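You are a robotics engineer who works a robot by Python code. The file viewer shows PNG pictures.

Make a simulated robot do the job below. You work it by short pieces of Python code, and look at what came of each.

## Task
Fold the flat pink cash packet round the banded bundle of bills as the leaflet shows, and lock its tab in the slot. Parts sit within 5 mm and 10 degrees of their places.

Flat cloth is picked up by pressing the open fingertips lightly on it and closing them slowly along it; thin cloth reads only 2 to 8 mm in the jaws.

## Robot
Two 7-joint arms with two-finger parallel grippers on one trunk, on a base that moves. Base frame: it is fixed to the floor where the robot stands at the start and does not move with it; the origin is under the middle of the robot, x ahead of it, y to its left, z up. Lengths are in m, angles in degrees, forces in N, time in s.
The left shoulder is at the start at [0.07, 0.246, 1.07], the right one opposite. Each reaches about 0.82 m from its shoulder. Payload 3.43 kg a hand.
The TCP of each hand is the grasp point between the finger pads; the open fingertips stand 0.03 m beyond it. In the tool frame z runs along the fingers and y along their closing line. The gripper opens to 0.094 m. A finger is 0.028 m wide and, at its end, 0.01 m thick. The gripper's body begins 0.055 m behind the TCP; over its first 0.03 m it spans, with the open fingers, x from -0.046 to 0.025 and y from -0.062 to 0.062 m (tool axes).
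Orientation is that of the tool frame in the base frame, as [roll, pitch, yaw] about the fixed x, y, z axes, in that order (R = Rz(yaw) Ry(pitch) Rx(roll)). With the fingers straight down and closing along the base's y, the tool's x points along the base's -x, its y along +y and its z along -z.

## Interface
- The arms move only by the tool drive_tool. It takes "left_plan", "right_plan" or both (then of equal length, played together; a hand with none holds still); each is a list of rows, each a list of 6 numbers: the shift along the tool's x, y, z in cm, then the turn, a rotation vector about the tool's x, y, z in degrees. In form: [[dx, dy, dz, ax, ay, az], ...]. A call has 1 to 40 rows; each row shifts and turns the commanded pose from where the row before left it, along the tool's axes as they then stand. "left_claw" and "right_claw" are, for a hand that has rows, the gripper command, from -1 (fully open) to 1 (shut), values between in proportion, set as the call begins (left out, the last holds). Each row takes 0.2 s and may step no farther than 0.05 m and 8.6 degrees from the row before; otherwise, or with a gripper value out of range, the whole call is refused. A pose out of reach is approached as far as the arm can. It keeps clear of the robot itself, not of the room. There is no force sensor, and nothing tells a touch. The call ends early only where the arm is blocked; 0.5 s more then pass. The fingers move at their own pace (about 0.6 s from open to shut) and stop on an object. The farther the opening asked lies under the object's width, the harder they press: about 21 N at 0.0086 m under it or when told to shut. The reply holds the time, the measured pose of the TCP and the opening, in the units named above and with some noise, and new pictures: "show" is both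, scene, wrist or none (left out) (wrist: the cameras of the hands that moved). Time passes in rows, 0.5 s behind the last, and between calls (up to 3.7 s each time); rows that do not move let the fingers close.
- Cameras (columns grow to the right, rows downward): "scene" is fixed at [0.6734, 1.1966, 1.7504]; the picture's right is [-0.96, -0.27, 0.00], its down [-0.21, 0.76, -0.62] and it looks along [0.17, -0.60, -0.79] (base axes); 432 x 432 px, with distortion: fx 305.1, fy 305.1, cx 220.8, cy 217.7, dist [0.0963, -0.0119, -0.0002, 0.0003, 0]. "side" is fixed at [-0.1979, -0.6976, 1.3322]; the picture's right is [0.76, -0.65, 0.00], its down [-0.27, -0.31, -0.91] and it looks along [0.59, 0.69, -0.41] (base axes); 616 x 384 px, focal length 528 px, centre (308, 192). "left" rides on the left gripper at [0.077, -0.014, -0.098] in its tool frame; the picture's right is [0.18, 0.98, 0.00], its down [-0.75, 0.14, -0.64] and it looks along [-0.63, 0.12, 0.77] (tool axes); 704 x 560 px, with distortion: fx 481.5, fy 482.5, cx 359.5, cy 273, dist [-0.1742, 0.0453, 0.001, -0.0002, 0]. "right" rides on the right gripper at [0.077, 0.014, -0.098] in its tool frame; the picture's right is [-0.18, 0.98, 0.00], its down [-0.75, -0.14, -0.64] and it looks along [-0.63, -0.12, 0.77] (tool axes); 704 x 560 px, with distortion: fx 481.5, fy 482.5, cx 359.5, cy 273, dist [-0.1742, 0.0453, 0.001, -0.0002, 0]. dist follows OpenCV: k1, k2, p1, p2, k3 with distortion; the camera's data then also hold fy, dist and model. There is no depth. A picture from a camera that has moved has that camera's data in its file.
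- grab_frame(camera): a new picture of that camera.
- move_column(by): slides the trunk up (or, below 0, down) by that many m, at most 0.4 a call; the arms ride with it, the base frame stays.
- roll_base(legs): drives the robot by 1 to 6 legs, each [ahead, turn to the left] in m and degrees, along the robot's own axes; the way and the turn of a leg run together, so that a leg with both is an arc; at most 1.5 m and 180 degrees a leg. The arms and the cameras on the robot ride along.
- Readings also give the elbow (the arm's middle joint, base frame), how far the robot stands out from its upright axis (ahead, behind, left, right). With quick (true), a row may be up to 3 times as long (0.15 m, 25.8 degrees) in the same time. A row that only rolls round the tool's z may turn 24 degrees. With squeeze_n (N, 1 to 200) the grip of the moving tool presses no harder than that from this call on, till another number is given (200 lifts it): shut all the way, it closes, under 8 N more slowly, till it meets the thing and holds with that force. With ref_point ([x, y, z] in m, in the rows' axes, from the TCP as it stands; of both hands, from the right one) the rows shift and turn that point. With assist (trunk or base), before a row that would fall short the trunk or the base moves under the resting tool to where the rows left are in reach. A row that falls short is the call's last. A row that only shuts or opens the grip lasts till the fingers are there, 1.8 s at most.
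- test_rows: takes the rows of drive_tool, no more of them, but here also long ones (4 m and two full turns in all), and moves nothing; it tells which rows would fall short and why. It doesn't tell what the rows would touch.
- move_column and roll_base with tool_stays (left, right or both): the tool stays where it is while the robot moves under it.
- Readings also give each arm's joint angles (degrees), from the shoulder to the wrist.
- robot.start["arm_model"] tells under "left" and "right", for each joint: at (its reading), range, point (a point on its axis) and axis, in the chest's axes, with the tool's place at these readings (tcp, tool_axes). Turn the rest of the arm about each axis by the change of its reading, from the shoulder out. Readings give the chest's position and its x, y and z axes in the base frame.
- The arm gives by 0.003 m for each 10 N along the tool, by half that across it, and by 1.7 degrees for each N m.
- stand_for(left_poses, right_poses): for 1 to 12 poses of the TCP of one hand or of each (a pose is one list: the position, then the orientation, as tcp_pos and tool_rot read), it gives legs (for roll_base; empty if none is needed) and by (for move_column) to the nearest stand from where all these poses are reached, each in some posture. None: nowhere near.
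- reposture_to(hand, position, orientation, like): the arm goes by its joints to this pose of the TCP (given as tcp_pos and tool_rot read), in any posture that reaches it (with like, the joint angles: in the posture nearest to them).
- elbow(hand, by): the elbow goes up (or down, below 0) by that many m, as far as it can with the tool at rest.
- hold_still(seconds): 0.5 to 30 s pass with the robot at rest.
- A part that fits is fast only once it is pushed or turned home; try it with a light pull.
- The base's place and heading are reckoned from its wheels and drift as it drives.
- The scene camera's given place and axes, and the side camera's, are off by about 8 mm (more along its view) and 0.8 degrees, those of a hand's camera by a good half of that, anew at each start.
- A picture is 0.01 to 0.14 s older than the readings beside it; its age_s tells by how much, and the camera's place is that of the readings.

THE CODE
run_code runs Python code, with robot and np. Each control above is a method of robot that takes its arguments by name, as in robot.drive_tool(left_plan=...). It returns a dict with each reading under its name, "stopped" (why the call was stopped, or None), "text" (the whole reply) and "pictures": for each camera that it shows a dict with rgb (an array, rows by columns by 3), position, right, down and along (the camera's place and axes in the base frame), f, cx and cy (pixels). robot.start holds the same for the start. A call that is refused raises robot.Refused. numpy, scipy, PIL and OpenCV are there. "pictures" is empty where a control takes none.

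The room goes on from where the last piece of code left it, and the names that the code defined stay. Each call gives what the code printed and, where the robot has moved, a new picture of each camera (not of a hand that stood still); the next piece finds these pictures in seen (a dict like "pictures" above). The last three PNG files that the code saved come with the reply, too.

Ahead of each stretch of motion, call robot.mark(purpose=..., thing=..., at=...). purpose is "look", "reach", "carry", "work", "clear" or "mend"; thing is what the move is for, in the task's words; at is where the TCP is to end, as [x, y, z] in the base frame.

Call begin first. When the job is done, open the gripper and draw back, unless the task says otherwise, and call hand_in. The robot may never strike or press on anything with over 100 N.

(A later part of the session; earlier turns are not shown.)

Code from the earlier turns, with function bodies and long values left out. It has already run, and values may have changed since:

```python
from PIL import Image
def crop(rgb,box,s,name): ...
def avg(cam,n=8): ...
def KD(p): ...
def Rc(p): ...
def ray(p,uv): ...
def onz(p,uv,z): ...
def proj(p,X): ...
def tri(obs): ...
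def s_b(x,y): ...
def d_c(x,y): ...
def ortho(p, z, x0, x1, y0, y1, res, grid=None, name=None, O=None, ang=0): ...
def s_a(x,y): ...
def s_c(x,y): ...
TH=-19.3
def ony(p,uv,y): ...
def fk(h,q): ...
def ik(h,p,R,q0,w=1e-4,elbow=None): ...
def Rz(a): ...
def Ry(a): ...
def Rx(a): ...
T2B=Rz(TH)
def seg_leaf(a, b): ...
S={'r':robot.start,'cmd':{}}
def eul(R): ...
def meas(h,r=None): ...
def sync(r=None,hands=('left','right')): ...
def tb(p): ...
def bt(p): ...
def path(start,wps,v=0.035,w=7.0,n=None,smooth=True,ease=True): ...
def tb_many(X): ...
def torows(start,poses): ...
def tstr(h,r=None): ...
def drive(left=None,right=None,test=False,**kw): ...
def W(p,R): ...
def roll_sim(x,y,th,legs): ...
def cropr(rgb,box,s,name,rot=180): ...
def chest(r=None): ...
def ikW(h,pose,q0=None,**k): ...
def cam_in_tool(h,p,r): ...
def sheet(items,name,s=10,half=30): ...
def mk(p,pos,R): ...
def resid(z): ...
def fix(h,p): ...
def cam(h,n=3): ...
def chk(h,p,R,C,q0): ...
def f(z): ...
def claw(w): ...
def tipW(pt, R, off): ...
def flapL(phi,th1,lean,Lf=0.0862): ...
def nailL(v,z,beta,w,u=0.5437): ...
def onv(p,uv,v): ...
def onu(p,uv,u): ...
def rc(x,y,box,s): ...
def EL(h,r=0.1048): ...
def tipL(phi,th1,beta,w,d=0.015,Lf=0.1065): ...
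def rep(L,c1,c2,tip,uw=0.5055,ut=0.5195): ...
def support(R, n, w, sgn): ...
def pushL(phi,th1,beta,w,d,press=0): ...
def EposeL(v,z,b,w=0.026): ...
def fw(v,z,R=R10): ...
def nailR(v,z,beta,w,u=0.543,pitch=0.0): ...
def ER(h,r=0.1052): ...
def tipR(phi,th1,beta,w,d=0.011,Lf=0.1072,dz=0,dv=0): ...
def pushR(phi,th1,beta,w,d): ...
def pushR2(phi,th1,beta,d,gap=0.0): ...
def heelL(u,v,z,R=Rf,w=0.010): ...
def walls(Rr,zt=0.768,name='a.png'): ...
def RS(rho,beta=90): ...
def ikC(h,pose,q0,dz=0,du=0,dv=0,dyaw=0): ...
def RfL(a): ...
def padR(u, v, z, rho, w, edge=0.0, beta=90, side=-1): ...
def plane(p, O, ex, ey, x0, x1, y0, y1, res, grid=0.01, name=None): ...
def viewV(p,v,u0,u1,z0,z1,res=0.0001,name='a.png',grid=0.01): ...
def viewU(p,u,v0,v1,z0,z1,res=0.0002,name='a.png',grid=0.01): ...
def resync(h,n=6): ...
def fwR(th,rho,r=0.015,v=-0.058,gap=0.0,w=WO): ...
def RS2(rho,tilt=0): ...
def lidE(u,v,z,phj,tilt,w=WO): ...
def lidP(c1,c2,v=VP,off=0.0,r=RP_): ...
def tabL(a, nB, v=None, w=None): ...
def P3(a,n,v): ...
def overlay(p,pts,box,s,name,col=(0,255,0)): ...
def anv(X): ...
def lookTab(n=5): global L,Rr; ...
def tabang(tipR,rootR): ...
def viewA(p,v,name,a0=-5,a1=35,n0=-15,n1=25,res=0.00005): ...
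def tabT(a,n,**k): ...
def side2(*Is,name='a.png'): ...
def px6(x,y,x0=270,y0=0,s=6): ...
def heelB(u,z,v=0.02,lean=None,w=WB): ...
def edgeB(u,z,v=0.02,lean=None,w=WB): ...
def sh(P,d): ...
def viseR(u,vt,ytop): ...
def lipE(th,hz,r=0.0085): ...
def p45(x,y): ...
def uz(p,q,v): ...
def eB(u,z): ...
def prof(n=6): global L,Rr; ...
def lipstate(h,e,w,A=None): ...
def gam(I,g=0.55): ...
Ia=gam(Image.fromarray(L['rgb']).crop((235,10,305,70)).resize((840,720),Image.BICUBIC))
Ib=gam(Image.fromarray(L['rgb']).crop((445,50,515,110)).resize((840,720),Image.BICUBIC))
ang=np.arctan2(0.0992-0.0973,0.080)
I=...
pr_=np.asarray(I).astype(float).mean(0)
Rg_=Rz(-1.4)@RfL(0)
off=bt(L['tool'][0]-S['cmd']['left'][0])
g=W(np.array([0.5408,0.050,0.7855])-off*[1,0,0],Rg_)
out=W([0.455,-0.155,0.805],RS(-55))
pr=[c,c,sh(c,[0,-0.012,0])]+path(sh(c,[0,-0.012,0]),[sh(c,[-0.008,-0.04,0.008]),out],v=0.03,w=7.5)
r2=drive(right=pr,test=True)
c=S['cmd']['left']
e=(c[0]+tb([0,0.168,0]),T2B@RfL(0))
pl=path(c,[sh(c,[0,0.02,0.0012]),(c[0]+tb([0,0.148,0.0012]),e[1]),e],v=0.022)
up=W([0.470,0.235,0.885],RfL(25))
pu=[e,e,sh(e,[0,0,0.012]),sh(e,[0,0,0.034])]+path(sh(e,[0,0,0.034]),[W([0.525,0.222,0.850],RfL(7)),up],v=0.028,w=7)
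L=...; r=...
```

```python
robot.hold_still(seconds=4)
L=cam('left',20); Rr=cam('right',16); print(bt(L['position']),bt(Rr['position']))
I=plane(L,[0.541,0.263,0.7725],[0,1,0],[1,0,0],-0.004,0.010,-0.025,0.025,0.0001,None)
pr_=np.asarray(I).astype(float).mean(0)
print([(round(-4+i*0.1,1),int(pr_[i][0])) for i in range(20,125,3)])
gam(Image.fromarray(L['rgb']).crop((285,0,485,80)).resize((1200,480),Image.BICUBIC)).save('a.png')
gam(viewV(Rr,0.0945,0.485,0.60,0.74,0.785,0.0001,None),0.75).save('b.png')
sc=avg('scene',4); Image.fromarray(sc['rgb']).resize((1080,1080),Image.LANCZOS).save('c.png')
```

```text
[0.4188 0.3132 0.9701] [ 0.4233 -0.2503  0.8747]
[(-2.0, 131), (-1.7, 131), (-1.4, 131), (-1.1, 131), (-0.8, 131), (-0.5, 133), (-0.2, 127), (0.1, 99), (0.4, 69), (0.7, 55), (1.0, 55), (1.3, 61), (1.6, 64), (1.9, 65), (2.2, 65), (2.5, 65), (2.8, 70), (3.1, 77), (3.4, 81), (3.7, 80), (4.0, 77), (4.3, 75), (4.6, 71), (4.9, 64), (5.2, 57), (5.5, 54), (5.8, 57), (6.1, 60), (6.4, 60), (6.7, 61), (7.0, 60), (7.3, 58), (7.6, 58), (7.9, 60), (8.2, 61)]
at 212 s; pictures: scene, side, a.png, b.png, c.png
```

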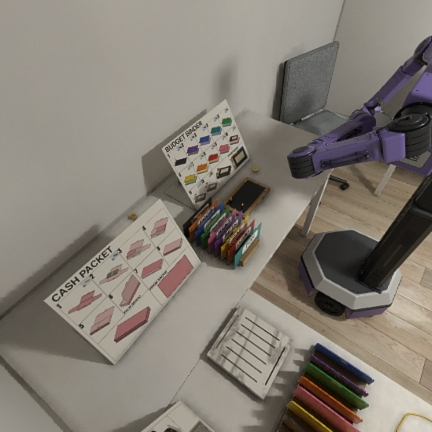

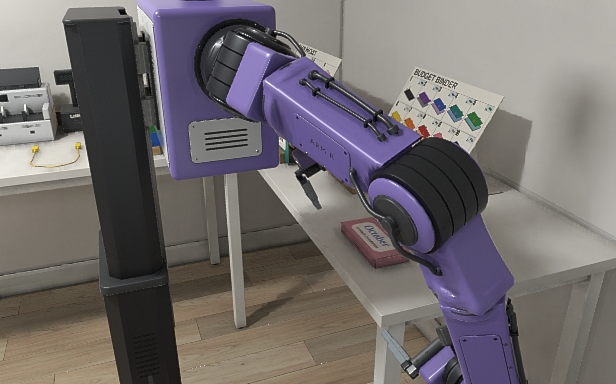

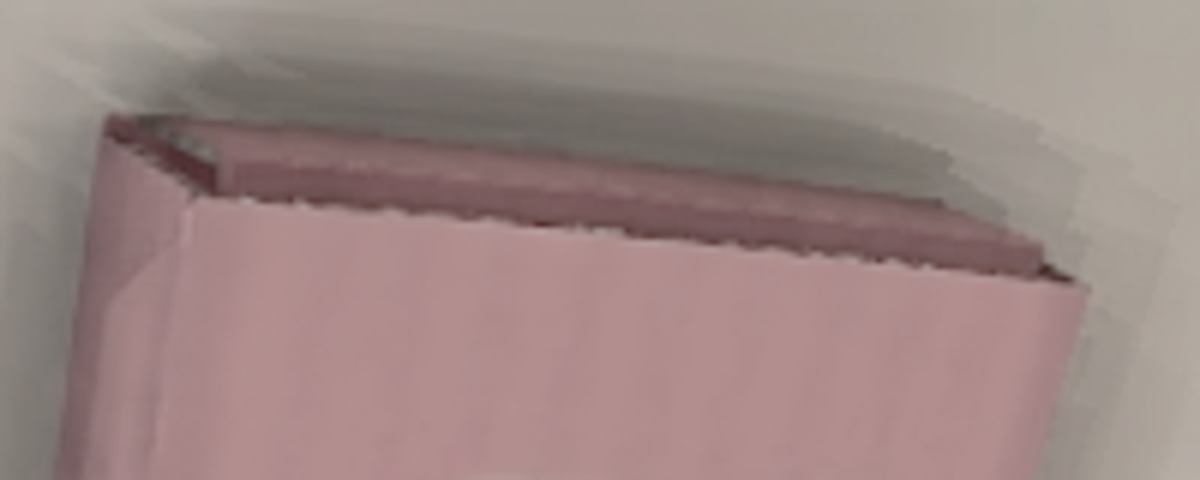

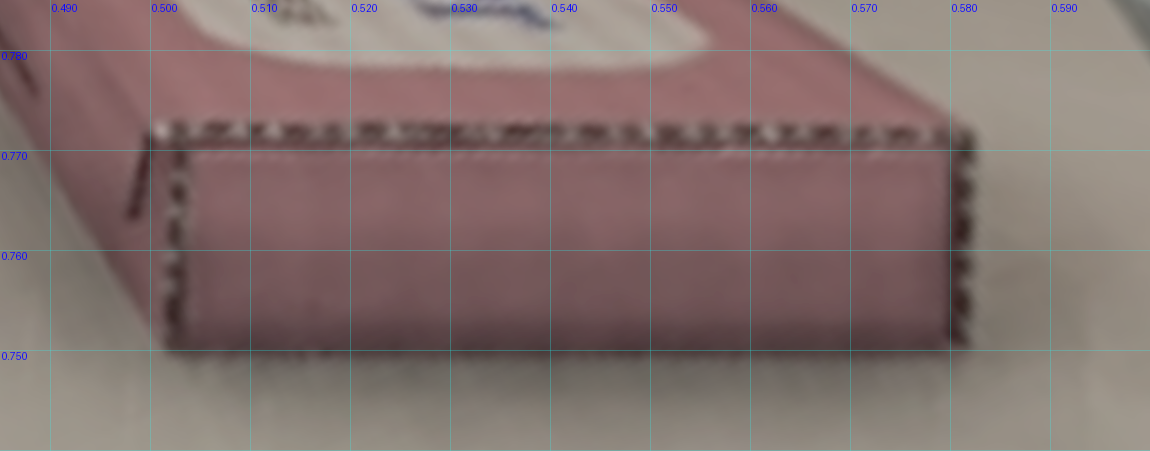

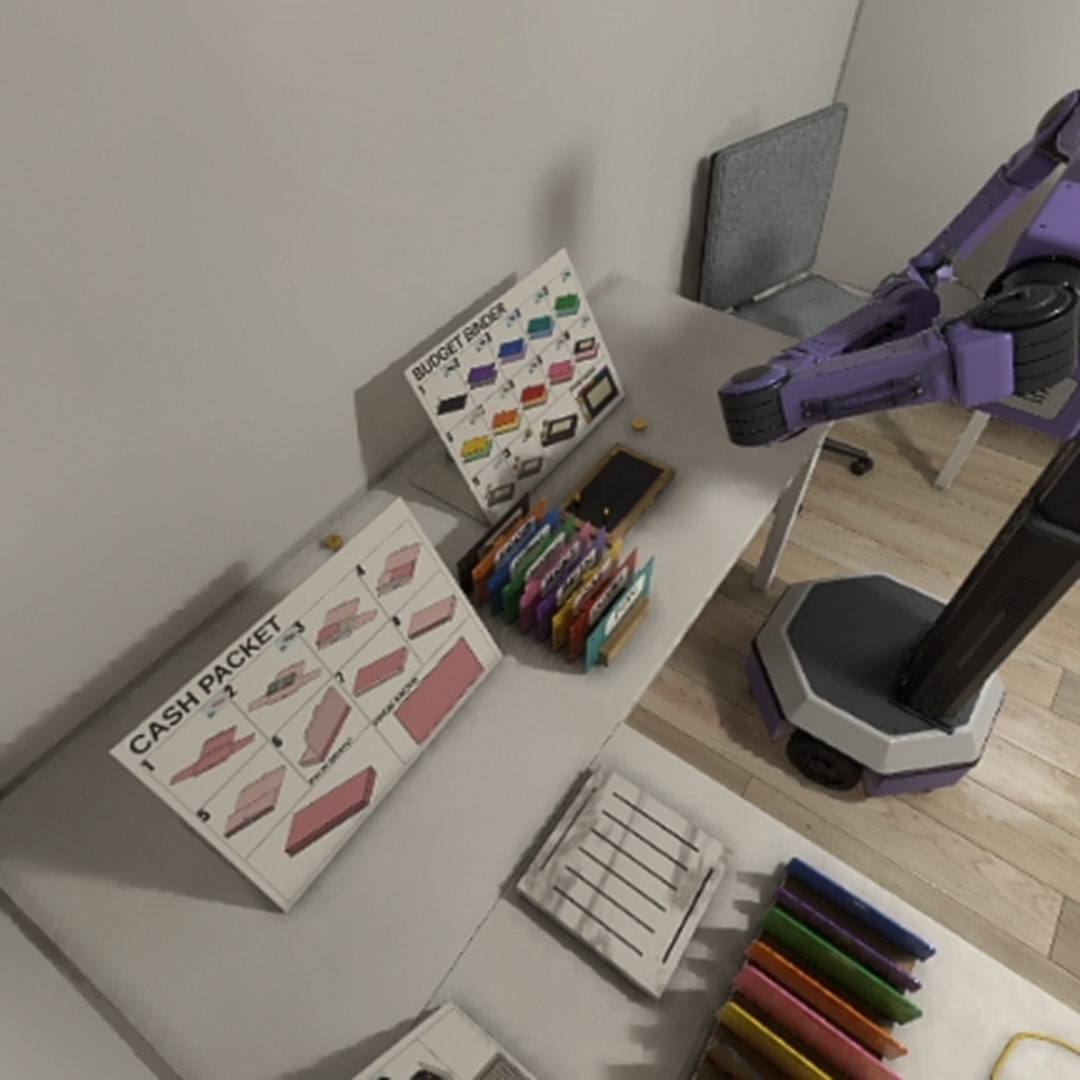

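Request:
hand_in()

```text
Handed in.
```

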